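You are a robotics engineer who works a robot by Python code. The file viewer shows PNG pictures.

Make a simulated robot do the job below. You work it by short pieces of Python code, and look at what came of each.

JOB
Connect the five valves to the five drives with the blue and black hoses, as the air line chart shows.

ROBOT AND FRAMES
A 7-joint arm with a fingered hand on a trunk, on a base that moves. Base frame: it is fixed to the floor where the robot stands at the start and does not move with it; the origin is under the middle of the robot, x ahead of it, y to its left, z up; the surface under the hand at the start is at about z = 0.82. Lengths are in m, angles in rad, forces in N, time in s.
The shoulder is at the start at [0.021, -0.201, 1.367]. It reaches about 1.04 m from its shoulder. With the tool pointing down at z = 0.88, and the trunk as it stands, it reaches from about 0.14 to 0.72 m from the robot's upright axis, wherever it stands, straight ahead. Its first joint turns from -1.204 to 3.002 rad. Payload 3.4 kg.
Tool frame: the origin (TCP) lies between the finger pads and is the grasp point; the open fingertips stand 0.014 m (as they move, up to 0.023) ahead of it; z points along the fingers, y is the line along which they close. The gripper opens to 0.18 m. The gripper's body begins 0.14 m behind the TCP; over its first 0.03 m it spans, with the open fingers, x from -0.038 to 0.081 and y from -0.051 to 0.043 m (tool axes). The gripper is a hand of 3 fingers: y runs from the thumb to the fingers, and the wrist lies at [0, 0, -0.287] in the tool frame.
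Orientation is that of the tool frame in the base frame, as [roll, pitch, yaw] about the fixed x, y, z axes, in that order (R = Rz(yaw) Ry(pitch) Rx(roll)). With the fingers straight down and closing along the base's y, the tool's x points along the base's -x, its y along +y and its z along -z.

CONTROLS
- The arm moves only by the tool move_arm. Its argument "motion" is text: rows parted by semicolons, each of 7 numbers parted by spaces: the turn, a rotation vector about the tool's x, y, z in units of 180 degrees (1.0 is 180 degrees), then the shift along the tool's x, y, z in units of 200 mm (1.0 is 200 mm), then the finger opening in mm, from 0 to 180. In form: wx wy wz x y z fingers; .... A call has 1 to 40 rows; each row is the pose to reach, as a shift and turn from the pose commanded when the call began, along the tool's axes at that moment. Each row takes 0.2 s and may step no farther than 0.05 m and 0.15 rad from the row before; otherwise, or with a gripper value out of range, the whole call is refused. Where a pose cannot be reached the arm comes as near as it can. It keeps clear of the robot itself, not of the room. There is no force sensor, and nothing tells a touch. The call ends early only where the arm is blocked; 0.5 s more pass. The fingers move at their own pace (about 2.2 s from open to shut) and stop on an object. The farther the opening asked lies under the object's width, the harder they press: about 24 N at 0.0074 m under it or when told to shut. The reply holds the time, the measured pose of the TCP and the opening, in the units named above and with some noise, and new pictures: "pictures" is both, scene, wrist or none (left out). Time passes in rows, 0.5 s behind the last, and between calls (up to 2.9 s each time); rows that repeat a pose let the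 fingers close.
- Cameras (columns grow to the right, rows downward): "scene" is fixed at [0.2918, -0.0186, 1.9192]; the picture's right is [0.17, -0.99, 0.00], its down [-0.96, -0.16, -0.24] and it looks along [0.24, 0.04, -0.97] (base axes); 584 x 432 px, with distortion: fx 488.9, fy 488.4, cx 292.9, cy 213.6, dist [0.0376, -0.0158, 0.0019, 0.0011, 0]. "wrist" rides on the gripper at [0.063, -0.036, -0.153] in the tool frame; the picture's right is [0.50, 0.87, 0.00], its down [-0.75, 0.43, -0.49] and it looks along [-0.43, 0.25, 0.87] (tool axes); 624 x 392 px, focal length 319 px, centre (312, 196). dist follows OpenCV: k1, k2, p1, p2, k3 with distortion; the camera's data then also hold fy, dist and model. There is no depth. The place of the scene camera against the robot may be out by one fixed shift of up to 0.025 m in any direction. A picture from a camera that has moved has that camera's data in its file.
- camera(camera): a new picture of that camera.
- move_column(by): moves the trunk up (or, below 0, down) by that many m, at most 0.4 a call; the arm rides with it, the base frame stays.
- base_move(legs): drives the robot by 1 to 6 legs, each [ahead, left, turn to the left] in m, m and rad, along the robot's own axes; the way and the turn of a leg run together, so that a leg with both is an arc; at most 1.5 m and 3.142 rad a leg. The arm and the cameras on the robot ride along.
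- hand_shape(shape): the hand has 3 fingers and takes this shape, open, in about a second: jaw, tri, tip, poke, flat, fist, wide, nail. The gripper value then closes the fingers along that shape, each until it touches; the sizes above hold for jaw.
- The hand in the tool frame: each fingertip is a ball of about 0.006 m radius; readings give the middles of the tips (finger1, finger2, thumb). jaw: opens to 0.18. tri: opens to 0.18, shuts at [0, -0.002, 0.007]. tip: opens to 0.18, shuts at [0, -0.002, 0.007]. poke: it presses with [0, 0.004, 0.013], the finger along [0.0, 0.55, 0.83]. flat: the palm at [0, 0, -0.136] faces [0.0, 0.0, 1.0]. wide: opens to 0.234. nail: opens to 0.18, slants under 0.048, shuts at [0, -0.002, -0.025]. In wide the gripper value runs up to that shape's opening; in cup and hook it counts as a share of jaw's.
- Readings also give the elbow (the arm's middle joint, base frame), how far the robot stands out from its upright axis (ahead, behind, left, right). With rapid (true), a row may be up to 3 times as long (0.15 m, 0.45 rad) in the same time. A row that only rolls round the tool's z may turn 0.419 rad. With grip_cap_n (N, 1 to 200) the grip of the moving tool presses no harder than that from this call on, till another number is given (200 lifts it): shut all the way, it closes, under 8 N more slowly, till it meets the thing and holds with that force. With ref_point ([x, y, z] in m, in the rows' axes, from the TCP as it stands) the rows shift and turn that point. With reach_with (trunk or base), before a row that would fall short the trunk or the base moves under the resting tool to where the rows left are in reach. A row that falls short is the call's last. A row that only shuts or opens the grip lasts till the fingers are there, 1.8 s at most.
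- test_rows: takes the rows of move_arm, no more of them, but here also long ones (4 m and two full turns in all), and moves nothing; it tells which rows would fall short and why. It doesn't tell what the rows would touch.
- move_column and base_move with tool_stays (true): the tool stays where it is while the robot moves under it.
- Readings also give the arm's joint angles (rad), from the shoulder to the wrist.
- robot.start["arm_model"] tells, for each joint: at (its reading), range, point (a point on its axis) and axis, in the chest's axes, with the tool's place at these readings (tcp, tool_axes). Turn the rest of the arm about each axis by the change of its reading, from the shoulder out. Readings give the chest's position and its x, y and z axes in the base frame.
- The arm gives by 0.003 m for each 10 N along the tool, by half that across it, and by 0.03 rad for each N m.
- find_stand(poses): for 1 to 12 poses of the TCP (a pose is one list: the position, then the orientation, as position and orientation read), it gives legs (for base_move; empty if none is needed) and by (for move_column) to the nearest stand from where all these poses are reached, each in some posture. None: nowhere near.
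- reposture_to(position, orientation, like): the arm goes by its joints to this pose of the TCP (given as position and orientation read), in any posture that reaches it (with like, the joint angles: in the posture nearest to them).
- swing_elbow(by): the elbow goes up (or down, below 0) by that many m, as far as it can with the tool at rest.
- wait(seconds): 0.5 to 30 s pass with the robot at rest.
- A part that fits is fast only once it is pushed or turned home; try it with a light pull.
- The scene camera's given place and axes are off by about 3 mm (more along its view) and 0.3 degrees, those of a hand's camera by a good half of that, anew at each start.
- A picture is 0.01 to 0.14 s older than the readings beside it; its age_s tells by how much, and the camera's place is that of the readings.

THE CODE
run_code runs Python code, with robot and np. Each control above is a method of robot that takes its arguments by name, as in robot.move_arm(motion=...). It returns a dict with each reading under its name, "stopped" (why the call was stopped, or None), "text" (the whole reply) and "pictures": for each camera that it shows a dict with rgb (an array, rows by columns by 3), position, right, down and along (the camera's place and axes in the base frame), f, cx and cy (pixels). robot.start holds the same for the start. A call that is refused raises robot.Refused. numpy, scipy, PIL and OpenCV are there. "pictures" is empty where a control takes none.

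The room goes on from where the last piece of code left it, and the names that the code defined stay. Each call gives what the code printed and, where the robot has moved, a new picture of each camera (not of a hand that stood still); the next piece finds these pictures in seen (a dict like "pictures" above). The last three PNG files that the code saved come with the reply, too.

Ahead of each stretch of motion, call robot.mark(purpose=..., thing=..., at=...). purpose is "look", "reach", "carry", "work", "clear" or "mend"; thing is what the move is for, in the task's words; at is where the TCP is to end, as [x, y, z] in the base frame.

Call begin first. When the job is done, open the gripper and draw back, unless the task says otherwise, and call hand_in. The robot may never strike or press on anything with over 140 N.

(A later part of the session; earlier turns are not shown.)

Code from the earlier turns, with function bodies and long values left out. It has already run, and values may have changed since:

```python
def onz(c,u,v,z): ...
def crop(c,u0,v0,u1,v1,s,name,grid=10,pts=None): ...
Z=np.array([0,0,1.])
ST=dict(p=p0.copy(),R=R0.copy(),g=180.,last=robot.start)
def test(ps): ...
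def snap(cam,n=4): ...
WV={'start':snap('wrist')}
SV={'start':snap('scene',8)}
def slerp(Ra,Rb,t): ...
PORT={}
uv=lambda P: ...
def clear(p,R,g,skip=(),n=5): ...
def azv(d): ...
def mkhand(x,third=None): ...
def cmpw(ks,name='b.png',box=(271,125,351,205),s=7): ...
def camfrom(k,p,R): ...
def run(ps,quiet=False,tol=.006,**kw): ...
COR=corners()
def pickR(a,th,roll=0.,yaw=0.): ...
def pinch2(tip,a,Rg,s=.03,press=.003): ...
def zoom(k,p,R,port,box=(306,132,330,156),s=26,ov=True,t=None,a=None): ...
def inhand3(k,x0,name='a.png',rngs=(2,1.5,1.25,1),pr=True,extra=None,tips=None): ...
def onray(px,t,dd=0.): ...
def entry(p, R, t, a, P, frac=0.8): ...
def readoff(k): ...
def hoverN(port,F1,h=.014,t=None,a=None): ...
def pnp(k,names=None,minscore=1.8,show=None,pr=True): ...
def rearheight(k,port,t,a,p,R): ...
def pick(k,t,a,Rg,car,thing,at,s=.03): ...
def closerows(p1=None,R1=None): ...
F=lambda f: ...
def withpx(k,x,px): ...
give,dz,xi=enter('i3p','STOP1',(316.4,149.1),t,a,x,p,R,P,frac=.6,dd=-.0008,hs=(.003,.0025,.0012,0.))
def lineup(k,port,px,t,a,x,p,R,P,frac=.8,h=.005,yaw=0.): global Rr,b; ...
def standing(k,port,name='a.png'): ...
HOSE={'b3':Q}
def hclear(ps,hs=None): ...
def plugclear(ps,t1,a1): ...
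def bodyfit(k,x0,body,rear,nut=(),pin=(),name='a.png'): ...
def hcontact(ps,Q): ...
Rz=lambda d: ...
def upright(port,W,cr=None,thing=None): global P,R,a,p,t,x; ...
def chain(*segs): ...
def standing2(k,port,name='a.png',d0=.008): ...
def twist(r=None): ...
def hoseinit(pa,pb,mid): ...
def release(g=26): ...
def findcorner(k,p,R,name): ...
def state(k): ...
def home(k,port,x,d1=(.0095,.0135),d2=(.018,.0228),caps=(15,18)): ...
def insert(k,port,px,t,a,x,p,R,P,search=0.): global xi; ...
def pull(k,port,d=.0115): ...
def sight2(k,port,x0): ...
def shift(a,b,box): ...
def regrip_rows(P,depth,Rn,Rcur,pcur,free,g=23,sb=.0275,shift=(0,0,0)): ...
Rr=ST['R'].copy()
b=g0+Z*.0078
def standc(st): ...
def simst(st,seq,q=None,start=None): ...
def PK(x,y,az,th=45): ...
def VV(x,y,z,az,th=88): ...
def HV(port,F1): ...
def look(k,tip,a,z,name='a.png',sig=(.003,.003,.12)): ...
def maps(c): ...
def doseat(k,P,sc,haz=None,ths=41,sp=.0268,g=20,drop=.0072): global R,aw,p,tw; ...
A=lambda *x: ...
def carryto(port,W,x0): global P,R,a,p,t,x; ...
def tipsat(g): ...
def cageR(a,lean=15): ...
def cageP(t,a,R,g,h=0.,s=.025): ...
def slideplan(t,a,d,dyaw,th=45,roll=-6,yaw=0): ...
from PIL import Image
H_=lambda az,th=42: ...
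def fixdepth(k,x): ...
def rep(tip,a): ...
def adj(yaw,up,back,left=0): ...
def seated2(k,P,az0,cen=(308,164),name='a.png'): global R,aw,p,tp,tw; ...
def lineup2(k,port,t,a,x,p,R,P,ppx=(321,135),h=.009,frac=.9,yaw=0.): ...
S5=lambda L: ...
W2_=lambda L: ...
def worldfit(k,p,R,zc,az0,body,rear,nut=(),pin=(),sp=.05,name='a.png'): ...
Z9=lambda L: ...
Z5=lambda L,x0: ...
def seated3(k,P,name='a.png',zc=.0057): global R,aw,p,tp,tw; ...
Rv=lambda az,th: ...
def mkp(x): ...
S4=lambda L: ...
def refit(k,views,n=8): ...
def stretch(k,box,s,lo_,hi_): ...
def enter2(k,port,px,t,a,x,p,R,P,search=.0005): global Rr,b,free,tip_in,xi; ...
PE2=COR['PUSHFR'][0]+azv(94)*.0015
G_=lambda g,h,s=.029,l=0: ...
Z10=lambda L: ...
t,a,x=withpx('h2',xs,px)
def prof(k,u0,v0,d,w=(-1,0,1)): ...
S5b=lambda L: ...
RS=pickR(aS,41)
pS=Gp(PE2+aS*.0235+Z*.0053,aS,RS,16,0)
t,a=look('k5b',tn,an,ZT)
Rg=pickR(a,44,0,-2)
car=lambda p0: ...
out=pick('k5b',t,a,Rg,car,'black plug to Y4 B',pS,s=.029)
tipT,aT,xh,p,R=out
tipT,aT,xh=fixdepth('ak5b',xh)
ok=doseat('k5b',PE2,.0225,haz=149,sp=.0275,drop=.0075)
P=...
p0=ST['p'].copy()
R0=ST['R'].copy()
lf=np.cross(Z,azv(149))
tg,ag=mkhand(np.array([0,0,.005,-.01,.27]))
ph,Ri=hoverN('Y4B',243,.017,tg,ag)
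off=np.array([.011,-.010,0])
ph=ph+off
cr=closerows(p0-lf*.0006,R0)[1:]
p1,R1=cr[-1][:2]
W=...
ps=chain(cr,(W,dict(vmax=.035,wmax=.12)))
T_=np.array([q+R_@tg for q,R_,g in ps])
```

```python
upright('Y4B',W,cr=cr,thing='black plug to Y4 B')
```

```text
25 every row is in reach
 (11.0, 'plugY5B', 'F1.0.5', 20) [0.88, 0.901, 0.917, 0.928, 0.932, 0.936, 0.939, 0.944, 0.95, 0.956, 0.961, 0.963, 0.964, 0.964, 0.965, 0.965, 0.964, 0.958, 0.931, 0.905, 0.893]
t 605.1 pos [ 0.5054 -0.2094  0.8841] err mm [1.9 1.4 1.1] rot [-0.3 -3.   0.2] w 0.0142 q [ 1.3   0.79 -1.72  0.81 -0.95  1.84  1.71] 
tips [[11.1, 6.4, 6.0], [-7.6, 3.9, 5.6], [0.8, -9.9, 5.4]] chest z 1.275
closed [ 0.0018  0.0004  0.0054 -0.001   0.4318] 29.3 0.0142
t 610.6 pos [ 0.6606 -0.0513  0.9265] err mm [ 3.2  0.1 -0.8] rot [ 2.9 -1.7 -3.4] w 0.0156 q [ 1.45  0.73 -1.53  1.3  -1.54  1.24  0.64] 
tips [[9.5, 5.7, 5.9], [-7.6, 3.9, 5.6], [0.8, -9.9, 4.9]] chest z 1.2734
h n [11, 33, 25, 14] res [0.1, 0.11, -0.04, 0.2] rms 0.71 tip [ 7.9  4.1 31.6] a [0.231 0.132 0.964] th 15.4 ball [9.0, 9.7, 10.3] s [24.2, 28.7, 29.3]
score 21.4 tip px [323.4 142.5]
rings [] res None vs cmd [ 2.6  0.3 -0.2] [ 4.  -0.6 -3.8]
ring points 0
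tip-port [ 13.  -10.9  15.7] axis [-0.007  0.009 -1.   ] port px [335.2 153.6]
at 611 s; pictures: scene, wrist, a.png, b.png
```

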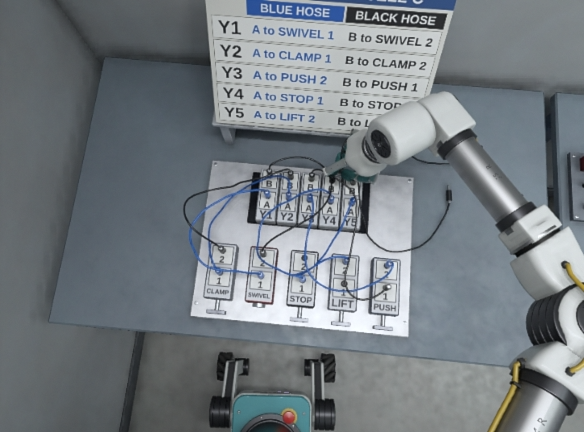

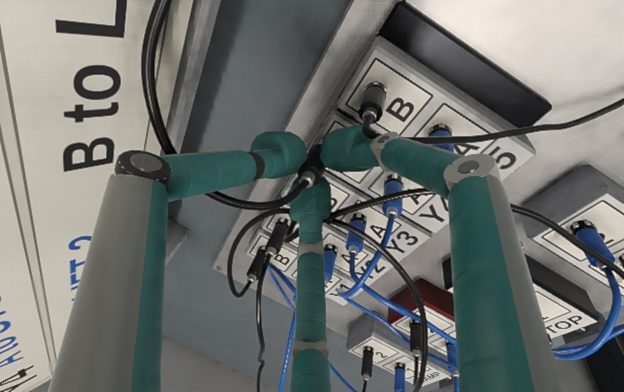

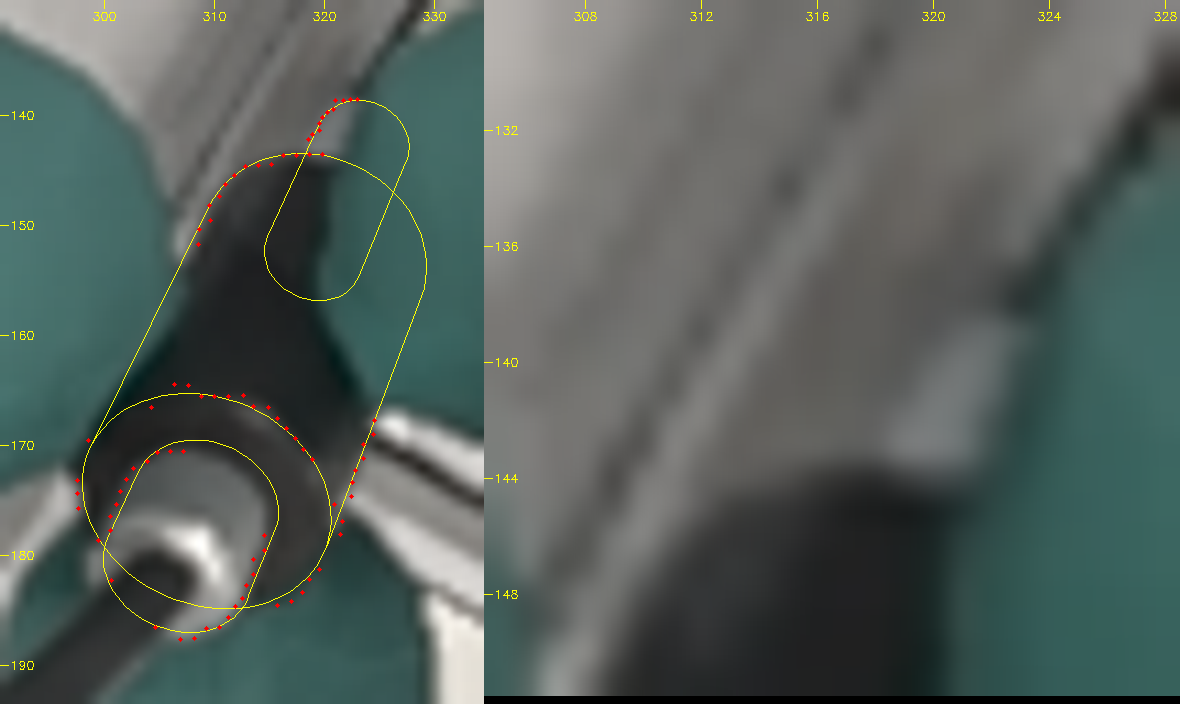

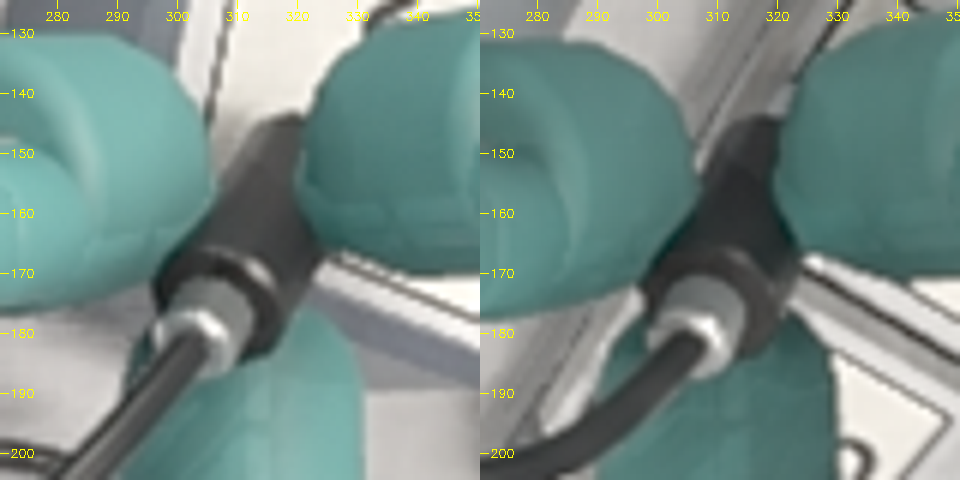

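```python
xs=x.copy();px=np.array([323.0,142.5])
t,a,x,p,R,P=lineup2('h2','Y4B',t,a,x,p,R,P,ppx=(320.5,134.5),h=.008,frac=.5)
t,a,x=withpx('h2',xs,px);print(np.round(R@a,3),np.round((p+R@t-P)*1e3,1),clear(p,R,10,skip=('fY4B',),n=3))
Image.fromarray(zoom('h2',p,R,'Y4B',box=(306,124,332,150),s=24)).save('b.png')
```

```text
tip offset [-3.5 -1.1  8. ]
t 611.4 pos [ 0.6449 -0.0406  0.9179] err mm [ 4.1  0.7 -1.6] rot [ 2.3  0.3 -4.7] w 0.0156 q [ 1.44  0.74 -1.54  1.36 -1.57  1.23  0.7 ] 
tips [[9.5, 5.7, 5.9], [-7.6, 3.9, 5.6], [0.8, -9.9, 4.9]] chest z 1.2733
h2 n [11, 28, 17, 12] res [0.08, 0.17, -0.1, -0.01] rms 0.73 tip [10.3  3.3 28.8] a [0.351 0.118 0.929] th 21.3 ball [8.9, 9.4, 10.1] s [21.3, 27.8, 27.1]
score 23.5 tip px [324.4 140.1]
rings ['Y4B'] res 0.1 vs cmd [ 1.3  0.7 -0.4] [ 1.6  1.4 -3.7]
ring points 30 port shift mm [0.04 0.01]
tip-port [-4.2 -3.7 10.1] axis [ 0.012 -0.122 -0.992] port px [319. 133.]
h2 n [9, 31, 34, 11] res [0.06, 0.11, -0.25, 0.22] rms 0.74 tip [ 7.8  3.8 31.4] a [0.235 0.127 0.964] th 15.5 ball [9.1, 9.6, 10.2] s [23.9, 28.5, 28.9]
[-0.    -0.002 -1.   ] [-4.6 -0.7  8.1] [(15.0, 'plugY5A', 'F1.1.0'), (16.0, 'plugY5B', 'F1.0.7'), (21.5, 'chart', 'T.1.3')]
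at 611 s; pictures: scene, wrist, a.png, b.png
```

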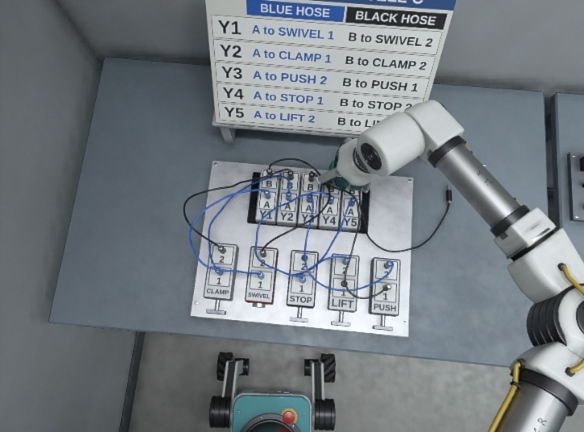

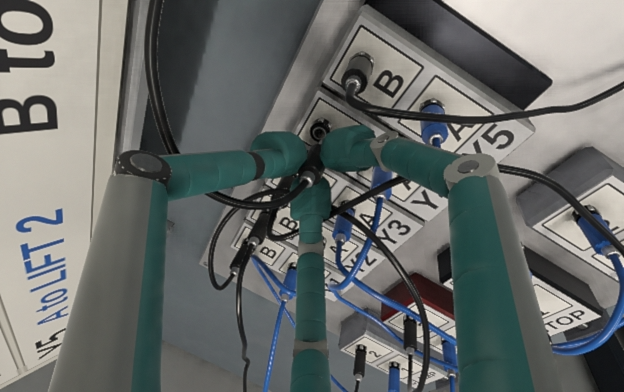

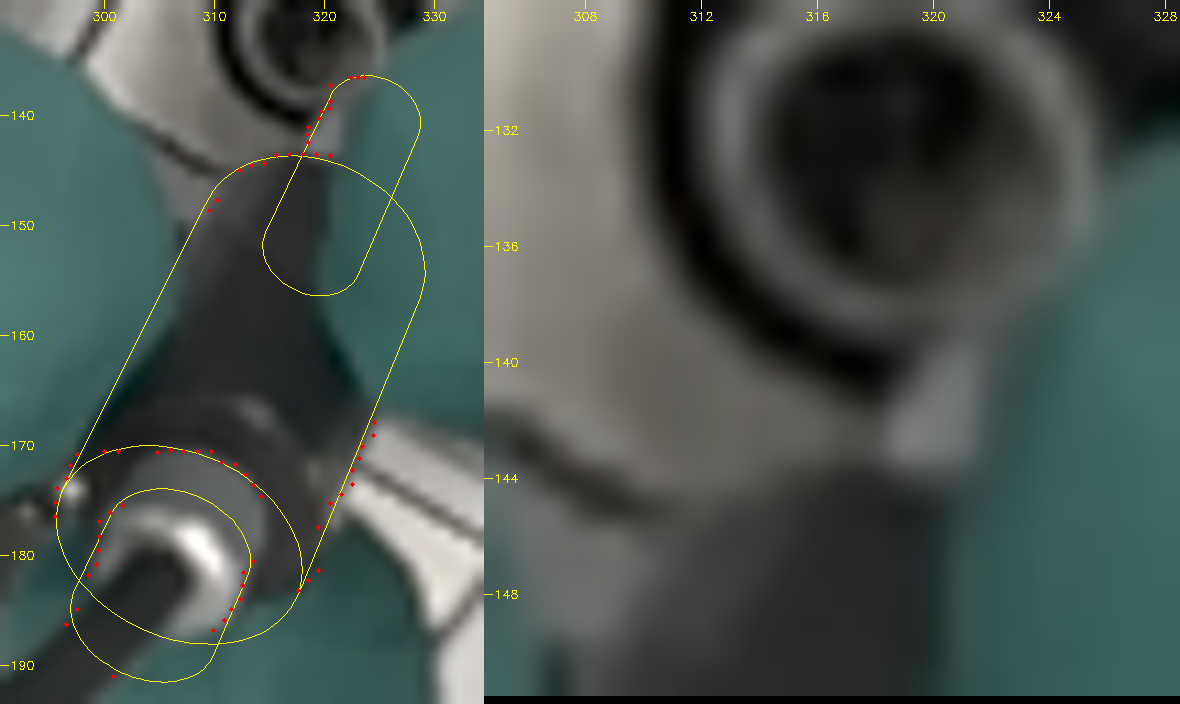

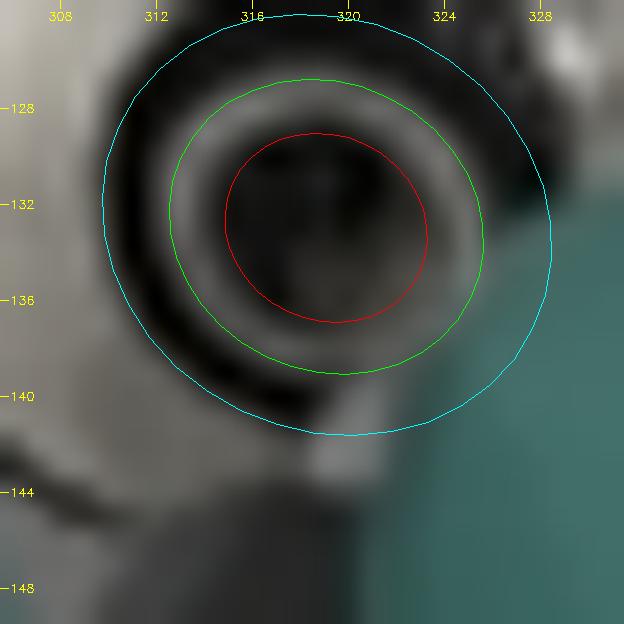

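```python
import inspect
WV['h2']=WV.pop('h2')
z1=zoom('h2',p,R,'Y4B',box=(305,124,335,154),s=23,ov=False)
z2=zoom('h2',p,R,'Y4B',box=(305,124,335,154),s=23,ov=True,t=t,a=a)
Image.fromarray(np.hstack([z1,z2])).save('a.png')
print(P,PORT['Y4B'],(p+R@t-P)*1e3,R@a)
```

```text
[ 0.647  -0.0401  0.8784] [ 0.6469 -0.0402  0.8784] [-4.6154 -0.6579  8.1357] [-0.0003 -0.0017 -1.    ]
at 611 s; pictures: a.png
```

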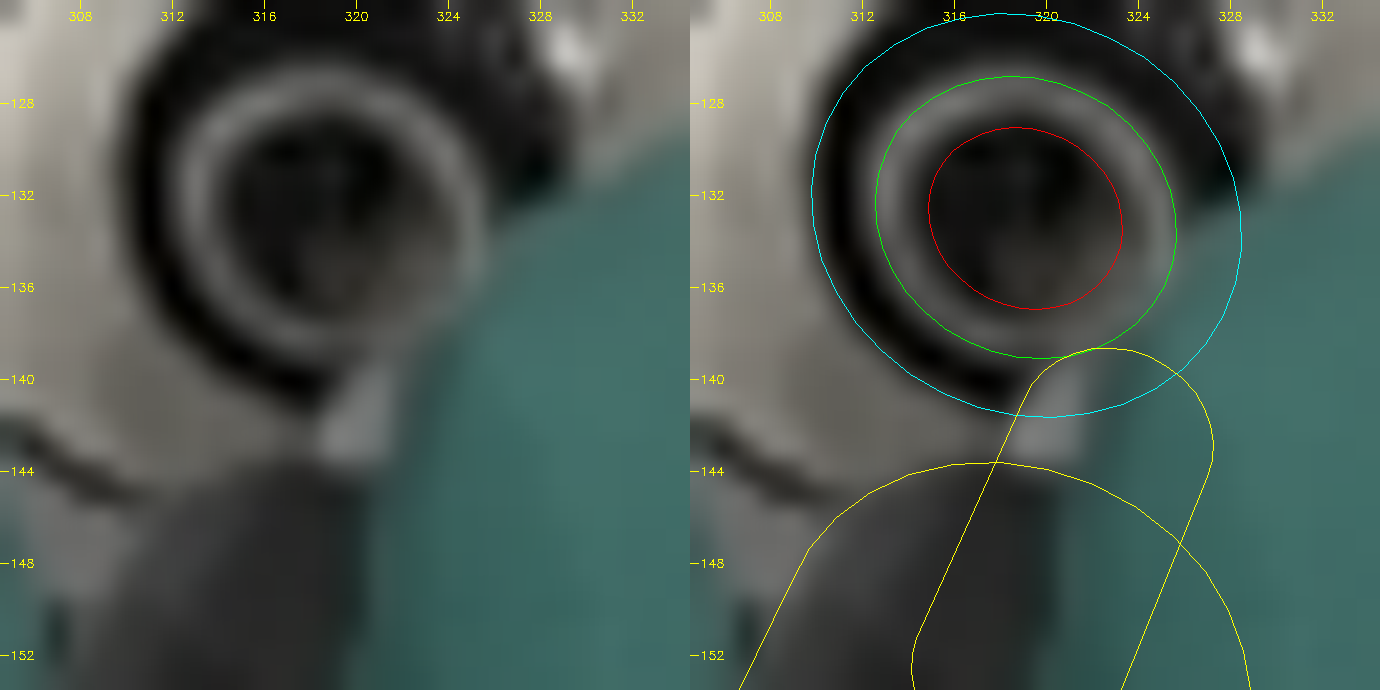

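```python
xs=x.copy()
t,a,x,p,R,P=lineup('h2','Y4B',px,t,a,x,p,R,P,frac=.001,h=.0045)
t,a,x=withpx('h2',xs,px)
z1=zoom('h2',p,R,'Y4B',box=(307,128,337,158),s=23,ov=False)
z2=zoom('h2',p,R,'Y4B',box=(307,128,337,158),s=23,ov=True,t=t,a=a)
Image.fromarray(np.hstack([z1,z2])).save('a.png')
print(P,(p+R@t-P)*1e3,R@a)
```

```text
t 612.2 pos [ 0.6473 -0.0408  0.9159] err mm [1.5 1.8 1.1] rot [ 2.9  5.3 -0.5] w 0.0156 q [ 1.44  0.73 -1.54  1.35 -1.57  1.23  0.69] 
tips [[9.5, 5.7, 5.9], [-7.6, 3.9, 5.6], [0.8, -9.9, 4.9]] chest z 1.2733
h2 n [11, 37, 38, 11] res [0.08, 0.04, -0.11, 0.06] rms 0.58 tip [ 8.2  4.  31.2] a [0.252 0.133 0.959] th 16.5 ball [9.2, 9.5, 10.1] s [23.7, 28.6, 28.9]
score 20.2 tip px [323.5 142.2]
rings [] res None vs cmd [0.5 1.7 1.2] [2.8 4.2 0.1]
ring points 4
tip-port [-0.5 -1.3  5. ] axis [-0.009 -0.019 -1.   ] port px [323.3 139.4]
h2 n [12, 34, 37, 11] res [0.04, 0.11, -0.16, 0.18] rms 0.63 tip [ 7.8  3.8 31.3] a [0.239 0.13  0.962] th 15.8 ball [9.2, 9.6, 10.1] s [23.8, 28.4, 28.9]
[ 0.6469 -0.0402  0.8784] [-0.3957 -0.9929  5.0869] [-0.0061 -0.0047 -1.    ]
at 612 s; pictures: scene, wrist, a.png
```

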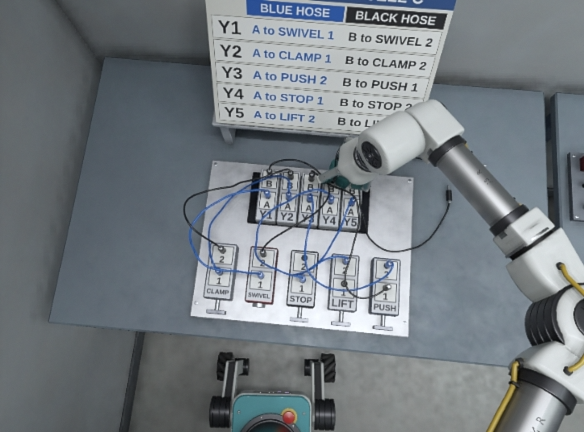

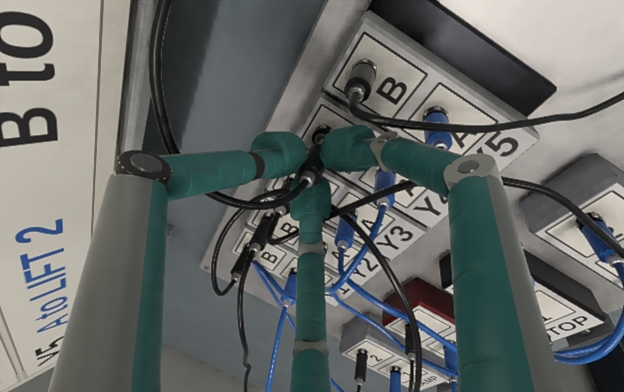

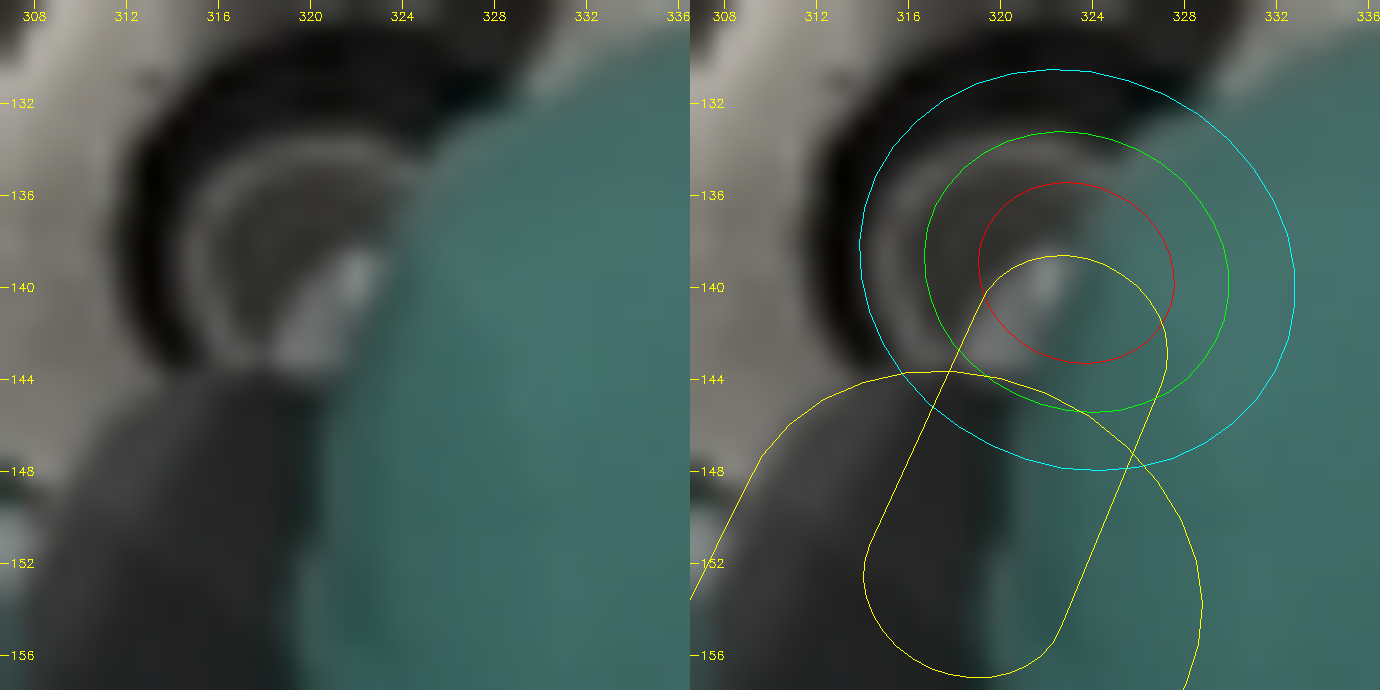

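```python
def fixp(k,p,R,port,uv_):
    c=camfrom(k,p,R);P=PORT[port];w=onz(c,uv_[0],uv_[1],P[2]);return p+(P-w)
p_=fixp('h2',p,R,'Y4B',(320.9,139.4));print((p_-p)*1e3,(p_-ST['p'])*1e3)
z1=zoom('h2',p_,R,'Y4B',box=(307,128,337,158),s=23,ov=True,t=t,a=a)
Image.fromarray(z1).save('a.png')
t_=onray(px,t,-.0012);b_,Rr_,los=entry(p_,R,t_,a,PORT['Y4B'],frac=0);print('to mouth',(b_-ST['p'])*1e3,'los',los)
```

```text
[-1.1645 -0.9603  0.    ] [-0.6151  0.7577  1.1694]
to mouth [ 1.4148  2.5284 -6.13  ] los [-0.1328  0.5689 -1.    ]
at 612 s; pictures: a.png
```

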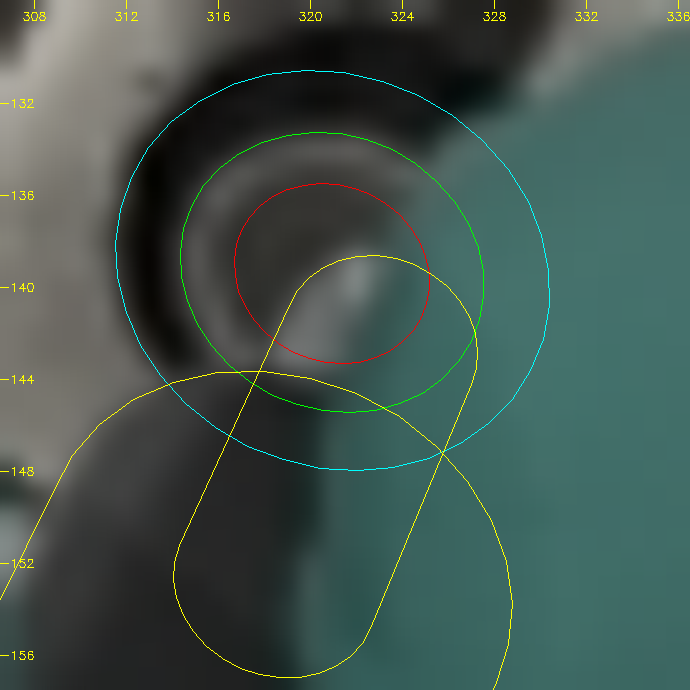

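```python
p=p_;P=PORT['Y4B'].copy();px=(322.8,142.4)
ok=enter2('iy4b','Y4B',px,t,a,x,p,R,P);print(ok)
```

```text
t 614.3 pos [ 0.6491 -0.0394  0.9069] err mm [2.  0.7 3.2] rot [ 4.1  3.4 -3. ] w 0.0148 q [ 1.42  0.72 -1.54  1.33 -1.58  1.21  0.68] 
tips [[9.5, 5.7, 5.9], [-7.3, 3.2, 4.8], [0.8, -9.9, 4.9]] chest z 1.2734
iy4b n [3, 35, 36, 8] res [0.19, 0.02, -0.19, 0.41] rms 0.7 tip [ 7.   4.4 31.1] a [0.198 0.161 0.967] th 14.6 ball [9.1, 9.4, 9.8] s [23.6, 28.4, 28.8]
give mm [ 1.7 -0.2  2. ] plug moved in hand [-0.9  0.6 -0.2] [ 0.3 -0.4 -0.4] tip-port [ 0.8  1.2 -3.6] twist [ 5.  7. -1.]
iy4b rear disc px [308.1 174.6] depth of pin mm 4.5 miss 2.1
True
at 614 s; pictures: scene, wrist, b.png
```

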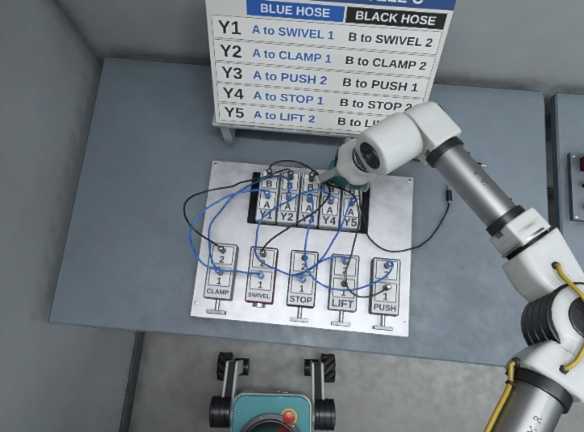

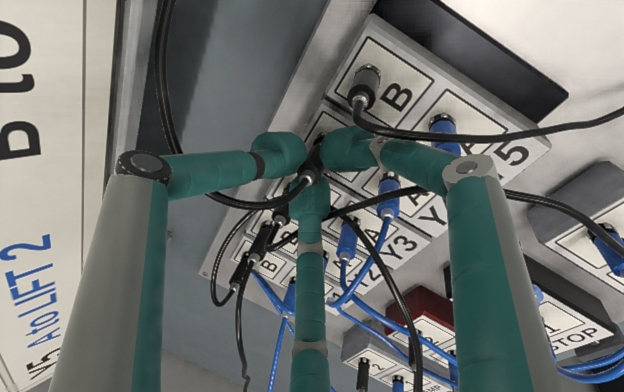

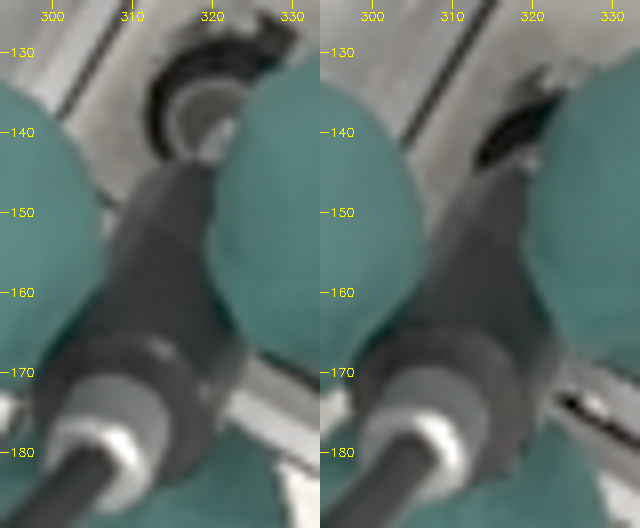

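```python
print([k for k in WV if k.startswith('i') or k.startswith('j')])
ks=[k for k in WV if k.startswith('iy') or k.startswith('ipush') or k.startswith('iclamp')][-4:]
print(ks);cmpw(ks,'a.png',box=(294,124,334,190),s=8)
c=camfrom('iy4b',*pnp('iy4b',minscore=1.5)[:2])
Image.fromarray(zoom('iy4b',*pnp('iy4b',minscore=1.5)[:2],'Y4B',box=(305,128,335,158),s=23,ov=True)).save('b.png')
```

```text
['i2', 'i3', 'i3b', 'i3c', 'i3d', 'i3e', 'i3f', 'i5', 'i5b', 'i5c', 'i5d', 'i5e', 'i5f', 'i5g', 'i5h', 'i4', 'j4', 'i4f', 'j4f', 'i3n', 'i3p', 'j3n', 'j3o', 'j3f', 'j3g', 'ic1', 'jc1', 'iy2', 'jy2', 'is1', 'j1s1', 'js1', 'i', 'j1y1', 'jy1', 'iy1b', 'j1y1b', 'jy1b', 'is2', 'j1s2', 'js2', 'iy2b', 'j1y2b', 'jy2b', 'ic2', 'j1c2', 'jc2', 'iy3b', 'j1y3b', 'jy3b', 'ip1', 'j1p1', 'jp1', 'iy4b']
['iy1b', 'iy2b', 'iy3b', 'iy4b']
rings [] res None vs cmd [1.1 0.6 3.2] [ 4.1  2.8 -2.3]
rings [] res None vs cmd [1.1 0.6 3.2] [ 4.1  2.8 -2.3]
at 614 s; pictures: a.png, b.png
```

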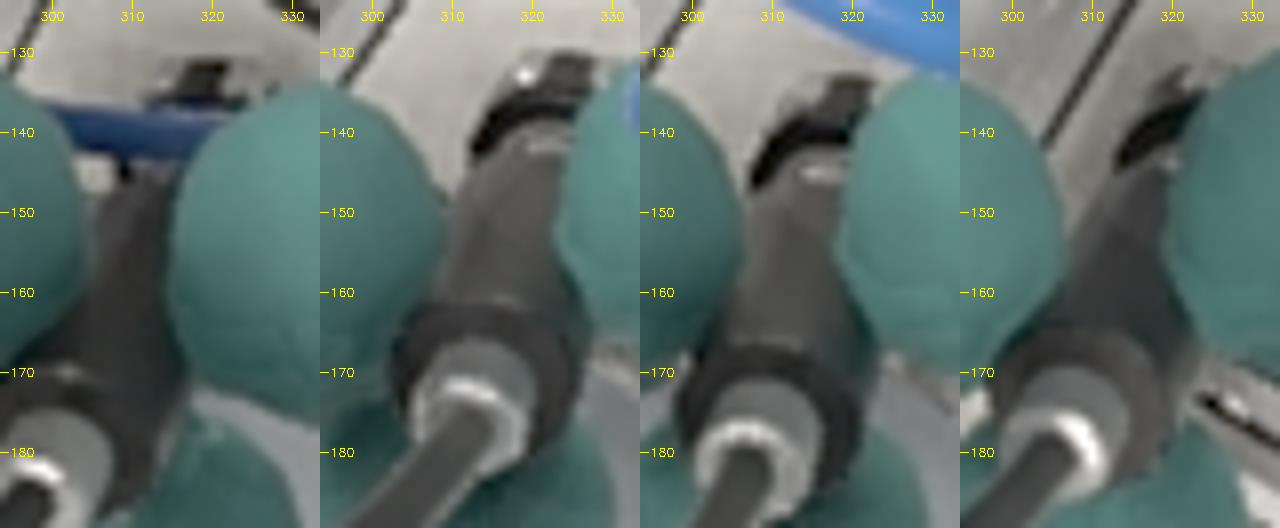

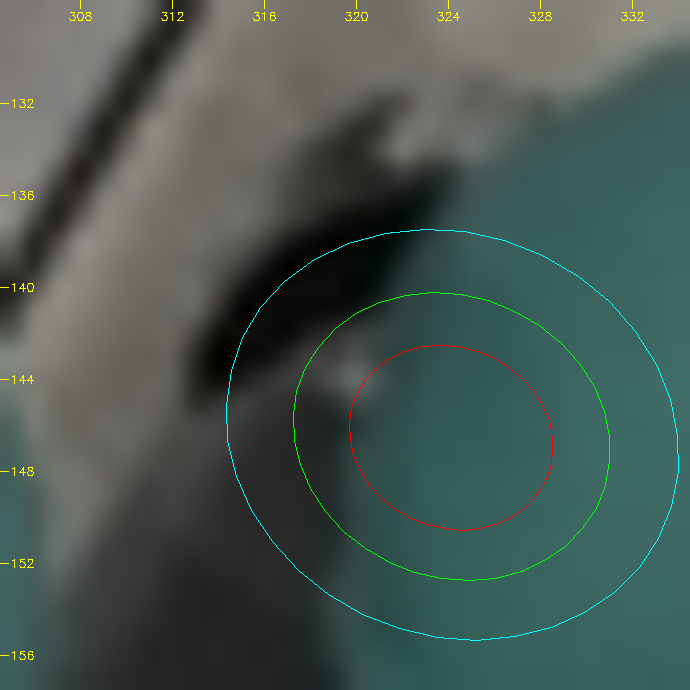

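```python
b=b+np.array([-.0007,-.0004,0])
run([(b-Z*.008,Rr,0)],tol=.02,grip_cap_n=14,quiet=True);p3,R3,g,tw_=state('iy4c')
t2,a2,x2,im=inhand3('iy4c',x,name=None,rngs=(1.5,1.25,1));rearheight('iy4c','Y4B',t2,a2,p3,R3)
cmpw(['iy3b','j1y3b','iy4b','iy4c'],'a.png',box=(294,124,334,190),s=8)
```

```text
iy4c give [ 1.8 -0.6  3.6] twist [ 2.  8. -7.]
iy4c n [2, 30, 33, 10] res [0.19, 0.17, -0.27, 0.28] rms 0.68 tip [ 8.2  3.9 31.4] a [0.241 0.128 0.962] th 15.8 ball [8.9, 9.1, 9.3] s [24.0, 29.4, 28.8]
iy4c rear disc px [309.  175.3] depth of pin mm 6.6 miss 0.8
at 615 s; pictures: scene, wrist, a.png
```

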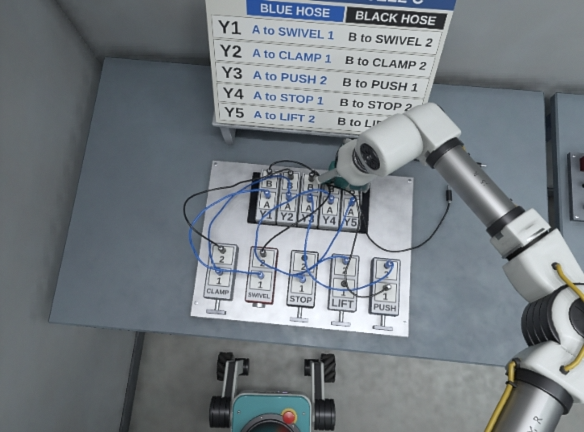

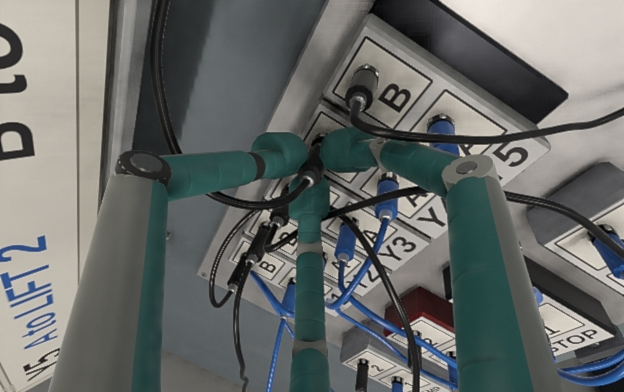

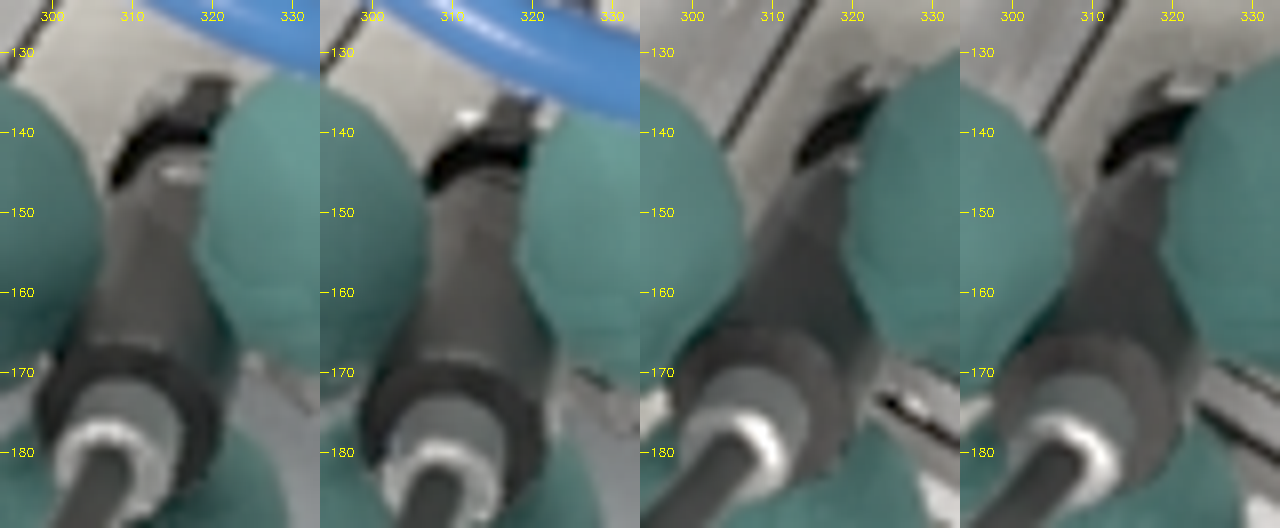

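```python
for ks in (('iy1b','j1y1b','jy1b'),('iy2b','j1y2b','jy2b'),('iy3b','j1y3b','jy3b'),('ic2','j1c2','jc2'),('ip1','j1p1','jp1'),('h2','iy4b','iy4c')):
    out=[]
    for k in ks:
        w=WV[k];out.append((k,np.round(readoff(k)*1e3,1).tolist(),round(float((w['cmd'][0]+readoff(k))[2])*1e3,1)))
    print(out)
```

```text
[('iy1b', [0.9, 2.2, 3.8], 905.5), ('j1y1b', [0.1, 2.6, 6.8], 900.0), ('jy1b', [0.1, 2.6, 10.1], 894.0)]
[('iy2b', [0.1, 1.0, 3.4], 907.6), ('j1y2b', [-0.7, 1.4, 6.6], 902.4), ('jy2b', [-0.9, 0.1, 9.7], 896.2)]
[('iy3b', [-0.3, 0.8, 3.3], 905.4), ('j1y3b', [1.1, 1.2, 7.9], 901.5), ('jy3b', [-0.3, 1.2, 9.2], 893.5)]
[('ic2', [0.5, 1.2, 2.1], 895.7), ('j1c2', [0.4, 0.7, 5.4], 890.5), ('jc2', [1.0, 1.0, 8.8], 884.7)]
[('ip1', [1.4, -0.5, 2.2], 895.7), ('j1p1', [2.2, -0.1, 6.5], 891.5), ('jp1', [3.1, 0.1, 9.9], 885.6)]
[('h2', [0.5, 1.7, 1.2], 916.0), ('iy4b', [1.1, 0.6, 3.2], 906.9), ('iy4c', [1.2, 0.1, 4.8], 905.5)]
at 615 s; pictures: none, as the robot has not moved
```

```python
ok=home('y4b','Y4B',xi,d1=(.0108,.0135));print(ok)
```

```text
j1y4b give [ 1.9 -0.5  4.8] twist [ 6.  9. -6.]
jy4b give [ 1.2 -0.2  7.9] twist [ 8. 19. -5.]
jy4b n [0, 23, 34, 5] res [0.15, -0.17, 0.14] rms 0.54 tip [ 6.7  5.2 28.4] a [0.215 0.165 0.963] th 15.6 ball [9.4, 9.6, 10.1] s [21.6, 26.5, 26.2]
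score 24.9 tip px [324.2 146.8]
tip-port [ -1.4   0.4 -13.1]
jy4b rear disc px [308.4 178.7] depth of pin mm 13.6 miss 0.1
True
at 617 s; pictures: scene, wrist, a.png
```

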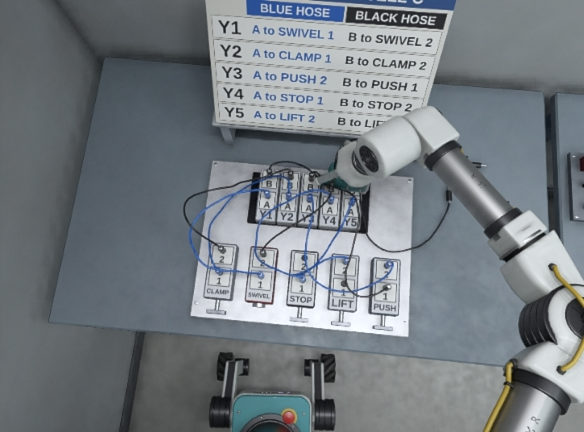

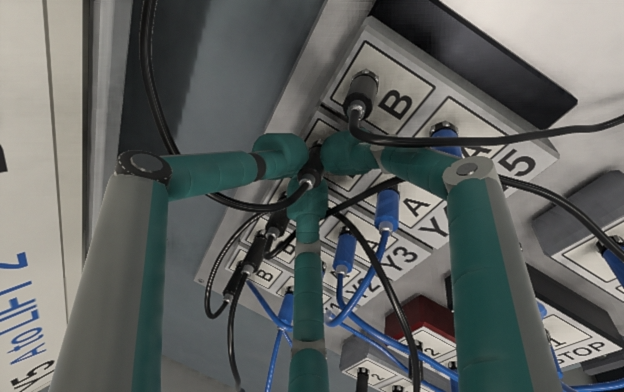

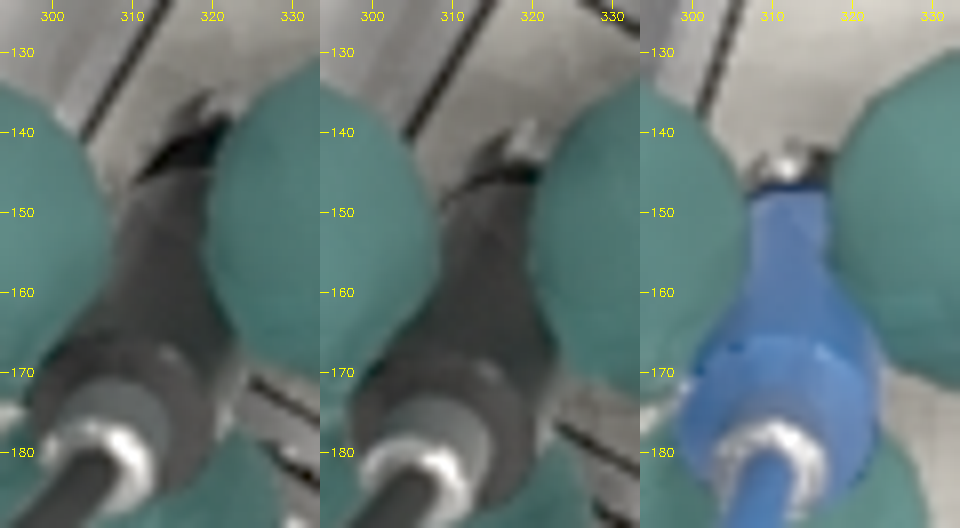

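```python
pull('ky4b','Y4B',.0105)
SV['y4b']=snap('scene',6)
Image.fromarray(crop(SV['y4b']['rgb'],360,130,520,290,5,None,grid=10)).save('a.png')
```

```text
ky4b give [ 2.  -0.2 -1.9] twist [ 4. 12. -4.]
at 618 s; pictures: scene, wrist, b.png, a.png
```

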